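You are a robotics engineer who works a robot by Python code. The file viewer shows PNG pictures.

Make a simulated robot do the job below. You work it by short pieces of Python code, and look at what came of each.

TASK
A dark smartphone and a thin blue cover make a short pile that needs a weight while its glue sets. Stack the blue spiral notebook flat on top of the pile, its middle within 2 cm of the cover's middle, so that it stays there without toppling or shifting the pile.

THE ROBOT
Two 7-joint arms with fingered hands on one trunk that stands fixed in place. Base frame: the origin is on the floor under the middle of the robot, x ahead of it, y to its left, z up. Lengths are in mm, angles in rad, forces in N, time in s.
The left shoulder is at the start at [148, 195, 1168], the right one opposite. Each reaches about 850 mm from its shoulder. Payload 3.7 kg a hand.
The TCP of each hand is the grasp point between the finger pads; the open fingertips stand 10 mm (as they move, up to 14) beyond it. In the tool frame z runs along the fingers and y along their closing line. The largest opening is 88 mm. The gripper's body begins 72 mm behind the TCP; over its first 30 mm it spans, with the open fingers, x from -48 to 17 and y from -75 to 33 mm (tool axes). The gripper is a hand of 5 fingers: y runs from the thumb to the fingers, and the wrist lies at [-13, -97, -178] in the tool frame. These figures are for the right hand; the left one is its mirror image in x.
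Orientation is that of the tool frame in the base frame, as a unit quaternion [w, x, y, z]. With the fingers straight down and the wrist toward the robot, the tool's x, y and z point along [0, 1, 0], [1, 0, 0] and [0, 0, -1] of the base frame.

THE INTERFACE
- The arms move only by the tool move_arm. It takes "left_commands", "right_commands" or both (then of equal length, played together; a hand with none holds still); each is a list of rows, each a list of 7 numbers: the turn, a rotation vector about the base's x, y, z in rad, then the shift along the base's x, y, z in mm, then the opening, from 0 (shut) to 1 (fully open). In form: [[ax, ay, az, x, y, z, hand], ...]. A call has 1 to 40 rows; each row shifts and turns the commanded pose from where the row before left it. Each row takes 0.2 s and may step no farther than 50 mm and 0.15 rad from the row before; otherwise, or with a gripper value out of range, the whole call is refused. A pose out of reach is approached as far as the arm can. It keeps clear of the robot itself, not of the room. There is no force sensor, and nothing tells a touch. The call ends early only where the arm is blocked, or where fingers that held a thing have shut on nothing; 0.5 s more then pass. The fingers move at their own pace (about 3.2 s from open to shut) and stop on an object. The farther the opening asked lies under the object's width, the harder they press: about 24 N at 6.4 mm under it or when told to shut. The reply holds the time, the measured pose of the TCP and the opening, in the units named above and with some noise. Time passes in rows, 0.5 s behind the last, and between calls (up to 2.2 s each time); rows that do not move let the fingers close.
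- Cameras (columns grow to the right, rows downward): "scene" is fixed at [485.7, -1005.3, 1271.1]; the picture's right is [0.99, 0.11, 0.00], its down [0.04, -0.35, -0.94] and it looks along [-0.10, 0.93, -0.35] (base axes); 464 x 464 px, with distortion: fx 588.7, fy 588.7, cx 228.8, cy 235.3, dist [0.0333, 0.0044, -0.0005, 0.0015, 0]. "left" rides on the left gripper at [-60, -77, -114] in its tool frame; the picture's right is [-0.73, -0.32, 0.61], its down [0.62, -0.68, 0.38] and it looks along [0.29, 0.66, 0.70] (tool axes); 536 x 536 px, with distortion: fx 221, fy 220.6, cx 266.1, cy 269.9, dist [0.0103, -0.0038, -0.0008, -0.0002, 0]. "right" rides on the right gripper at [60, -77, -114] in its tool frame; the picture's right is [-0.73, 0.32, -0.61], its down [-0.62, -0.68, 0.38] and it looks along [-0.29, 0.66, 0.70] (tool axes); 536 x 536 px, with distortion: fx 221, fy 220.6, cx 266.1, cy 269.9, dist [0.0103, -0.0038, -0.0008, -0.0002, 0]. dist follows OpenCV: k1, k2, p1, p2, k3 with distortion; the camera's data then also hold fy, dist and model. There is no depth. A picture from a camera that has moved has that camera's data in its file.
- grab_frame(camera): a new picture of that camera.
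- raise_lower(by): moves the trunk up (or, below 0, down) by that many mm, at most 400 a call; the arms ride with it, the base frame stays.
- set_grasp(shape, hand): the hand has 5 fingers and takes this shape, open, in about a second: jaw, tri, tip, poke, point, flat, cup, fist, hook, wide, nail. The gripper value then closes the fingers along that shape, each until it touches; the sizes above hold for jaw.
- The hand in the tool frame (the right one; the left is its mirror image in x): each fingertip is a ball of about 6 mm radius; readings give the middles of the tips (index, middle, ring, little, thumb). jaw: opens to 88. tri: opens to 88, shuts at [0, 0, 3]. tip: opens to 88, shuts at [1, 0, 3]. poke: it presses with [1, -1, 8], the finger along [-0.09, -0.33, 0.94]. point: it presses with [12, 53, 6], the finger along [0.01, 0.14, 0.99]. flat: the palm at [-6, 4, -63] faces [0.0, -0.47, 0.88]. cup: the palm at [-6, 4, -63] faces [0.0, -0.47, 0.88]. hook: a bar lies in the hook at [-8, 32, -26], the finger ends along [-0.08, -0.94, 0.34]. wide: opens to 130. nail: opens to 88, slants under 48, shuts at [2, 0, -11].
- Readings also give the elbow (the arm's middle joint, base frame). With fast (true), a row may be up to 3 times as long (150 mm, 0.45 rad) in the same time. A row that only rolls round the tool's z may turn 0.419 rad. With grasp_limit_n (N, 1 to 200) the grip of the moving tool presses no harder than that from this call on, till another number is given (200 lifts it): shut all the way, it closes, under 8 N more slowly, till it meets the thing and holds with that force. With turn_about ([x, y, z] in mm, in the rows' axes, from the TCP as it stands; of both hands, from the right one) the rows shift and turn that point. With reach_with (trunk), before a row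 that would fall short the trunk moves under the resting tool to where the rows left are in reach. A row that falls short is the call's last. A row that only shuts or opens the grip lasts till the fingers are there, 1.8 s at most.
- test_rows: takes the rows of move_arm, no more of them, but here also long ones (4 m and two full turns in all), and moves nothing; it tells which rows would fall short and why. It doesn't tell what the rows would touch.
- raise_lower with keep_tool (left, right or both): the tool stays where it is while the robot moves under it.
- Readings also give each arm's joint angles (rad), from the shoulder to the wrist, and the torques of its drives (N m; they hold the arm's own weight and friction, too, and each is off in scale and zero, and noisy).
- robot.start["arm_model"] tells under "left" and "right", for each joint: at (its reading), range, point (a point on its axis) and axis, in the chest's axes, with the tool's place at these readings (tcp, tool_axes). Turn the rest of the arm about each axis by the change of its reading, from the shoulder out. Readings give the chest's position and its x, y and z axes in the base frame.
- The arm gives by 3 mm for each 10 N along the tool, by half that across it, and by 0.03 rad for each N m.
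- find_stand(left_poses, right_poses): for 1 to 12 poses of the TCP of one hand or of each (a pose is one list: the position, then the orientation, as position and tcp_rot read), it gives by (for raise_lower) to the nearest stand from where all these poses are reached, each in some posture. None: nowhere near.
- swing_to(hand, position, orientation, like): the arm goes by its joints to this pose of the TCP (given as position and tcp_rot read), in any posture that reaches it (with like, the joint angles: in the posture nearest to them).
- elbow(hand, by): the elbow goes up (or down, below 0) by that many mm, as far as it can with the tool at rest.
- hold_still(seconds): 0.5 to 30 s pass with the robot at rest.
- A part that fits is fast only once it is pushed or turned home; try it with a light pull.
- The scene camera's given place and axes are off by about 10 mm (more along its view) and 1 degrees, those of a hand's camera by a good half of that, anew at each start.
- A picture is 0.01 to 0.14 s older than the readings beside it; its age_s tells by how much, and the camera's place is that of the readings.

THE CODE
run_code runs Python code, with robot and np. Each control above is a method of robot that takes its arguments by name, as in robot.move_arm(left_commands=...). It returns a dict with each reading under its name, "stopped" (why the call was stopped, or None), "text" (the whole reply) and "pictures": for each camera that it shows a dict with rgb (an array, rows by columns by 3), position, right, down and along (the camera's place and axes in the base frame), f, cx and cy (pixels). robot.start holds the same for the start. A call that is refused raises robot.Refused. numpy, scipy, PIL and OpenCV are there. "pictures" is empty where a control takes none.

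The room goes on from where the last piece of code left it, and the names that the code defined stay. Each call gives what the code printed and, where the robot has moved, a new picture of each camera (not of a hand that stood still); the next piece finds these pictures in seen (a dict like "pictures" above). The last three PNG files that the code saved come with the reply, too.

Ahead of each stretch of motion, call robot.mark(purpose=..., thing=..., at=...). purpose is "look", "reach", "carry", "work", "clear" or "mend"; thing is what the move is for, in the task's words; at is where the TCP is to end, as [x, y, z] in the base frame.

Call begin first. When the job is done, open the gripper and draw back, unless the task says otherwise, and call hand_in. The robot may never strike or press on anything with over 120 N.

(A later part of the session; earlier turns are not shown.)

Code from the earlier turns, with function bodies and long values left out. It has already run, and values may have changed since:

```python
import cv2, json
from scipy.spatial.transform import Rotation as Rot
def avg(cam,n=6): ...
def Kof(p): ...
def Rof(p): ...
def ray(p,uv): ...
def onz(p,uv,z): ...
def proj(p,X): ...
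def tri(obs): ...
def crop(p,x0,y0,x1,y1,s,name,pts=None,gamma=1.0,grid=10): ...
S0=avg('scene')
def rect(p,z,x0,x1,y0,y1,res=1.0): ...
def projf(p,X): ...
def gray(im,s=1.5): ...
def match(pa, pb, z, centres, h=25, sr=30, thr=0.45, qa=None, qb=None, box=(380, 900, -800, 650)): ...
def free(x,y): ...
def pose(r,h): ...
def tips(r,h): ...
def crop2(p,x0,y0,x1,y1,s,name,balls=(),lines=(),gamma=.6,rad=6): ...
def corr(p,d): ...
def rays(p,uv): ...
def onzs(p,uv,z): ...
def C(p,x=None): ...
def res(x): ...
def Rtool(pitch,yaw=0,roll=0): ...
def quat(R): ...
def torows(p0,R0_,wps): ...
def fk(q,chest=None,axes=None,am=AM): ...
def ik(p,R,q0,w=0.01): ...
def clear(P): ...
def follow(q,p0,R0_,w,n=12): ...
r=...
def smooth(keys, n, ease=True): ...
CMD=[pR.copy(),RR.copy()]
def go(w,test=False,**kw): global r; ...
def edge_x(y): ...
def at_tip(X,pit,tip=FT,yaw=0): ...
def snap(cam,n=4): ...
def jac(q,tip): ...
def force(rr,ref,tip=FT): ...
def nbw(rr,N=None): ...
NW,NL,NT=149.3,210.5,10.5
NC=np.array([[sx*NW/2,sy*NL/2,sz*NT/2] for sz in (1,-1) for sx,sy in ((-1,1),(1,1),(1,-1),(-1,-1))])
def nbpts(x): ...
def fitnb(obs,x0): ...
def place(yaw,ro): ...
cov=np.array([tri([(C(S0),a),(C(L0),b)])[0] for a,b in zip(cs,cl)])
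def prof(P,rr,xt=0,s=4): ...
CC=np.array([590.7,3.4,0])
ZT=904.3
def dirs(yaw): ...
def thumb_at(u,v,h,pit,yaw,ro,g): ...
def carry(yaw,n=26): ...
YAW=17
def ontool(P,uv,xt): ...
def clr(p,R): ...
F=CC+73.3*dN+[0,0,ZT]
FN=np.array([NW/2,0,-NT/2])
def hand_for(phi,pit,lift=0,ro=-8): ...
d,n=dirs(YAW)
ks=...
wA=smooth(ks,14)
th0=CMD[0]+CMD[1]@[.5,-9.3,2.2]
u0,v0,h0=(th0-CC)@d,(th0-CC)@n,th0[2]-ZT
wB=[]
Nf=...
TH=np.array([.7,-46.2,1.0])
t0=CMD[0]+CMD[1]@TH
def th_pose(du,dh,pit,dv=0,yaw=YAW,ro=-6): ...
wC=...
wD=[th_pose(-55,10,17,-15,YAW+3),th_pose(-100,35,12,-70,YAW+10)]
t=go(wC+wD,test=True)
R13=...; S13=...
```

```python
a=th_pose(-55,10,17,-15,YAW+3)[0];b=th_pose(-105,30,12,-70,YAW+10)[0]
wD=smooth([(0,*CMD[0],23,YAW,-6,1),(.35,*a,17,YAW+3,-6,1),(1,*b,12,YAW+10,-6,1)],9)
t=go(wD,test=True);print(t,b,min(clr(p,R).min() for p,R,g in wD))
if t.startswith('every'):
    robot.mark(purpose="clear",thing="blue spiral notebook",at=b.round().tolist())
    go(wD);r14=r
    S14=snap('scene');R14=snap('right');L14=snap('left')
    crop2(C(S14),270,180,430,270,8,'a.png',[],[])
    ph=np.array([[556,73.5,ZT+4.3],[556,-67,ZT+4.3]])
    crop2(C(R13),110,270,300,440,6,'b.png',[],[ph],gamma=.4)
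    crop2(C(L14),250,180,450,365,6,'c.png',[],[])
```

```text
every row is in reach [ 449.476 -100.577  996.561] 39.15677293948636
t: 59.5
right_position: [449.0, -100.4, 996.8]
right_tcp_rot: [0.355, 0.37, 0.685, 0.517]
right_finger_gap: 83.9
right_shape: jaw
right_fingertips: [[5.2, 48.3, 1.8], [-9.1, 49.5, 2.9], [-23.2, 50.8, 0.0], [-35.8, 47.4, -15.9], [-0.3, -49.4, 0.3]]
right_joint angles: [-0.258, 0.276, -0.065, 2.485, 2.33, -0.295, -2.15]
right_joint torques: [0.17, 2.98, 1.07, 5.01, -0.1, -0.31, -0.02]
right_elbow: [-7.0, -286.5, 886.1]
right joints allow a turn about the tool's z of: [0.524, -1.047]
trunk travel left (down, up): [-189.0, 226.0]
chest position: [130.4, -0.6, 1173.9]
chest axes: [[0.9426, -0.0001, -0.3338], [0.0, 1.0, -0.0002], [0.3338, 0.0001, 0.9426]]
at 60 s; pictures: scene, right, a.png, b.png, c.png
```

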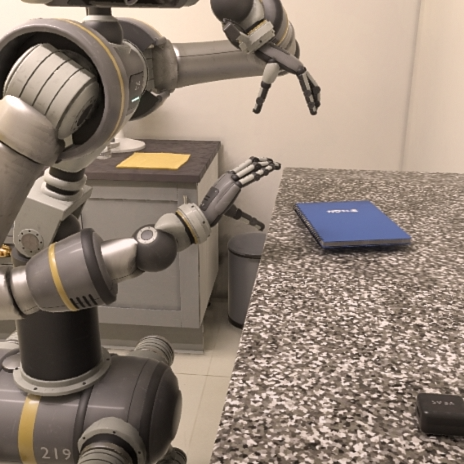

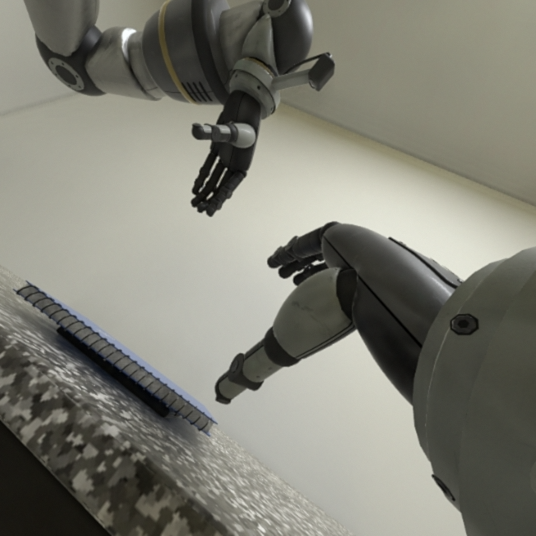

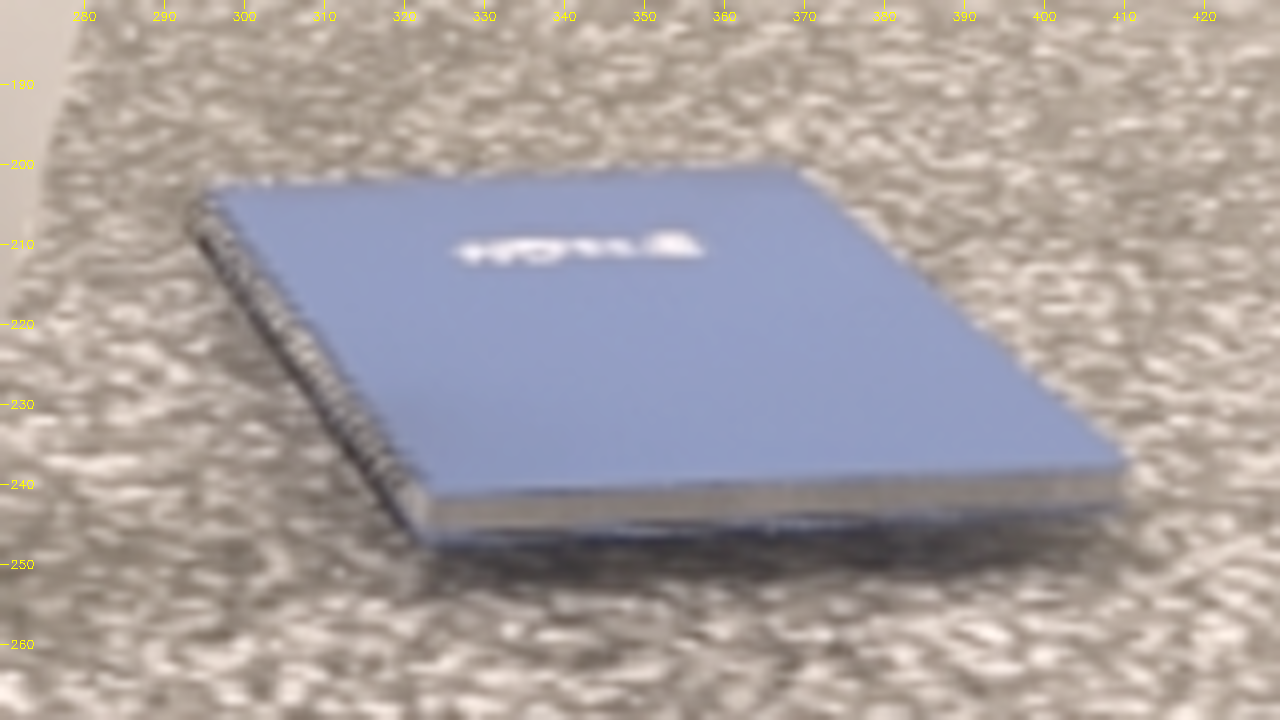

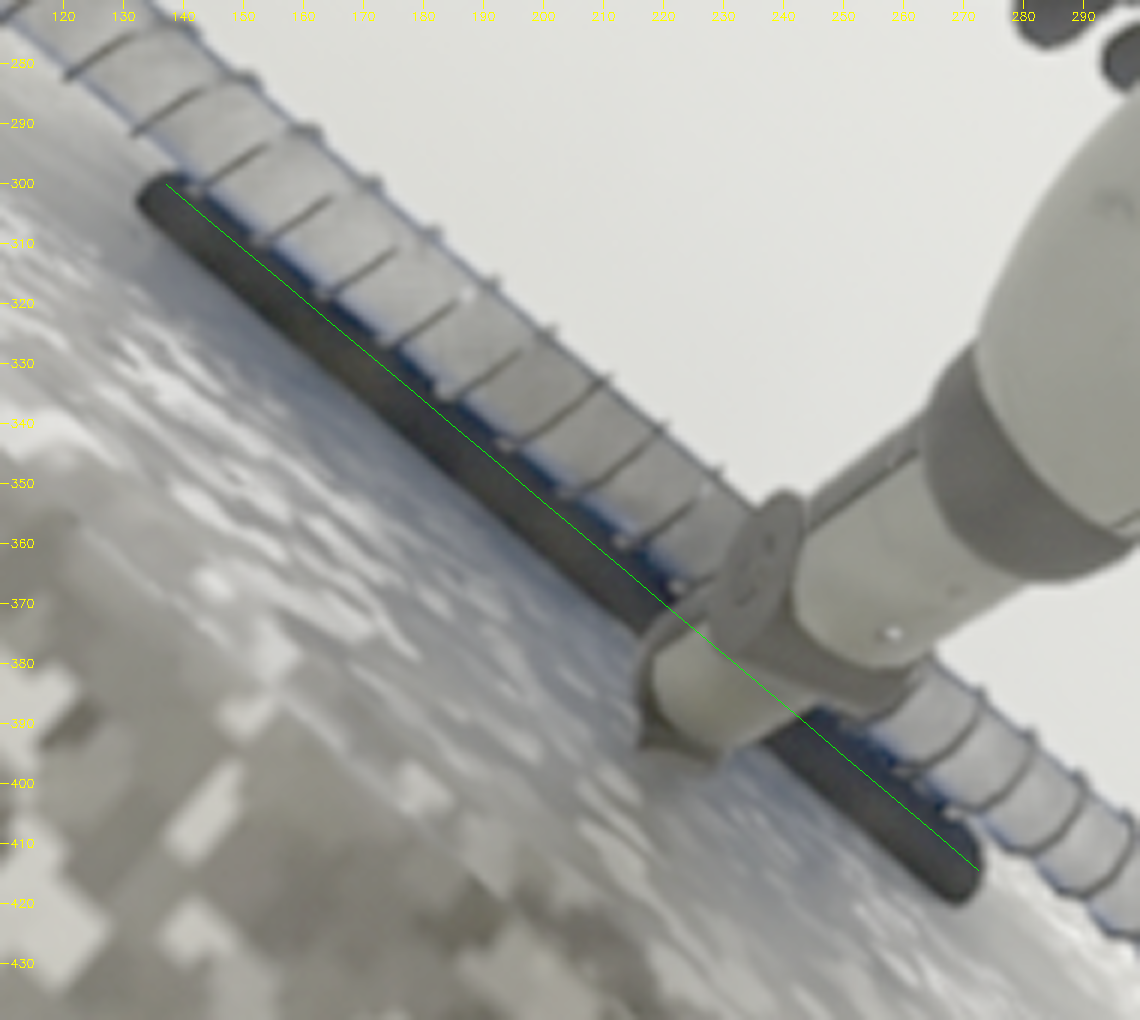

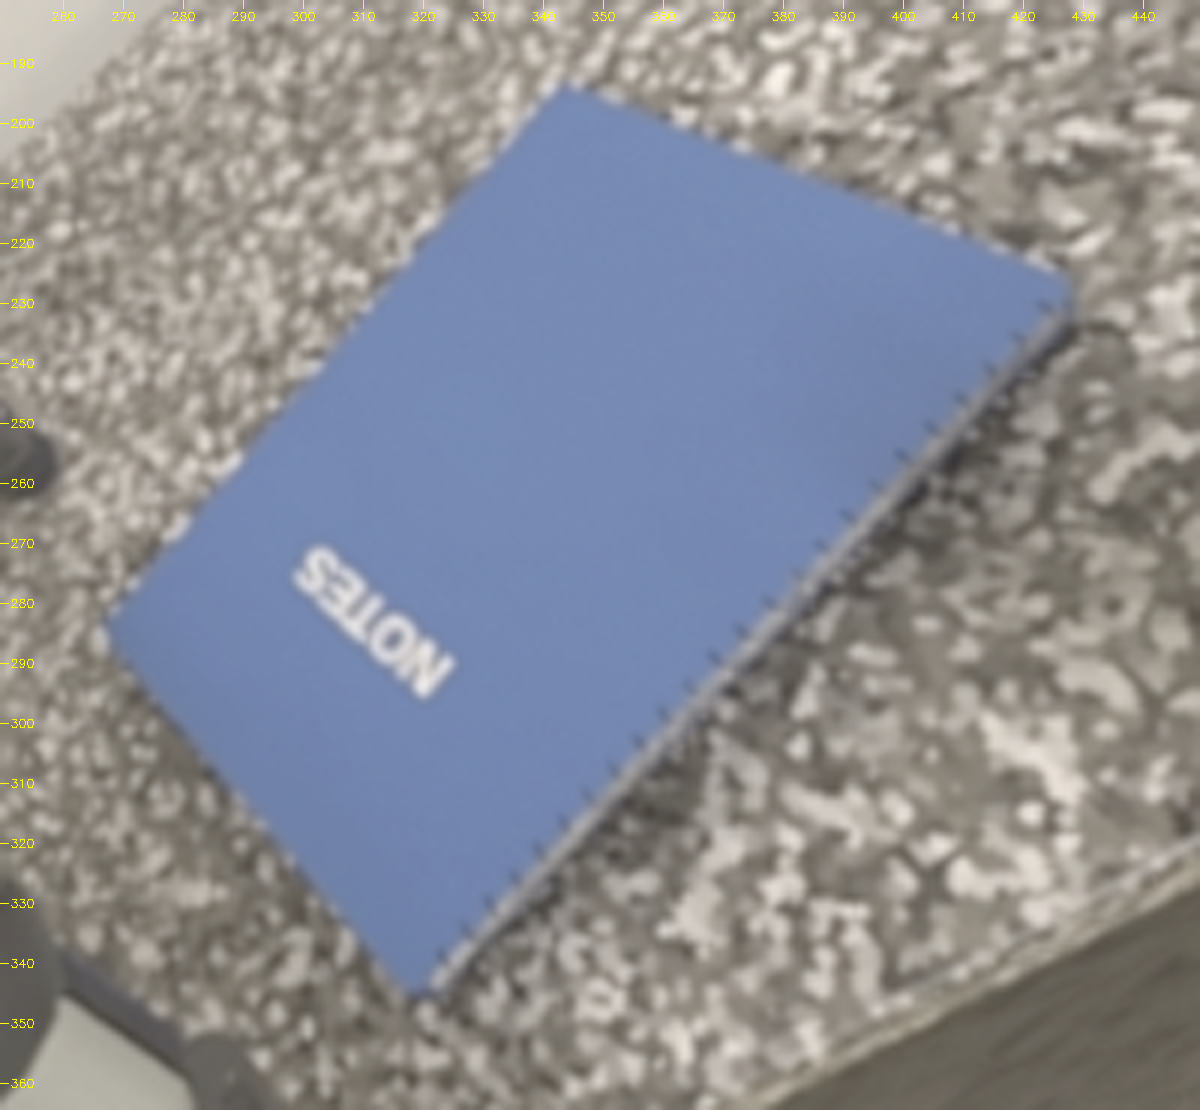

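```python
oS=[(C(S14),0,(294.5,202.8)),(C(S14),1,(368.2,200)),(C(S14),2,(411.3,237.4)),(C(S14),3,(323,241.8))]
oL=[(C(L14),0,(318,346.8)),(C(L14),1,(266,284.8)),(C(L14),2,(343,193)),(C(L14),3,(430,226))]
for o in (oL,oS+oL):
    xf,e=fitnb(o,[590,3,920,14,0,0]);print(xf,e.round(1),'offset',np.linalg.norm(xf[:2]-CC[:2]).round(1))
sh=cv2.phaseCorrelate(gray(S0['rgb'],.7)[388:440,416:464].astype(float),gray(S14['rgb'],.7)[388:440,416:464].astype(float));print('box shift px',sh)
print('notebook change since release',np.abs(S14['rgb'][198:250,345:415].astype(float)-S13['rgb'][198:250,345:415]).mean())
```

```text
[595.377   5.818 922.246  13.011   0.413  -0.121] [-0.  -0.2 -0.   0.2 -0.  -0.1  0.1  0.1] offset 5.3
[595.36    5.743 921.302  13.03   -0.02    0.011] [-0.1 -0.2  0.4 -0.1  0.9  0.   0.2 -0.6  0.5 -0.   0.1  0.2  0.2  0.1
  0.3  0.7] offset 5.2
box shift px ((0.024085708129046424, -0.02211690476488215), 0.9951731428148999)
notebook change since release 0.7952380952380952
at 60 s; pictures: none, as the robot has not moved
```

Request:
hand_in()

```text
Handed in.
```

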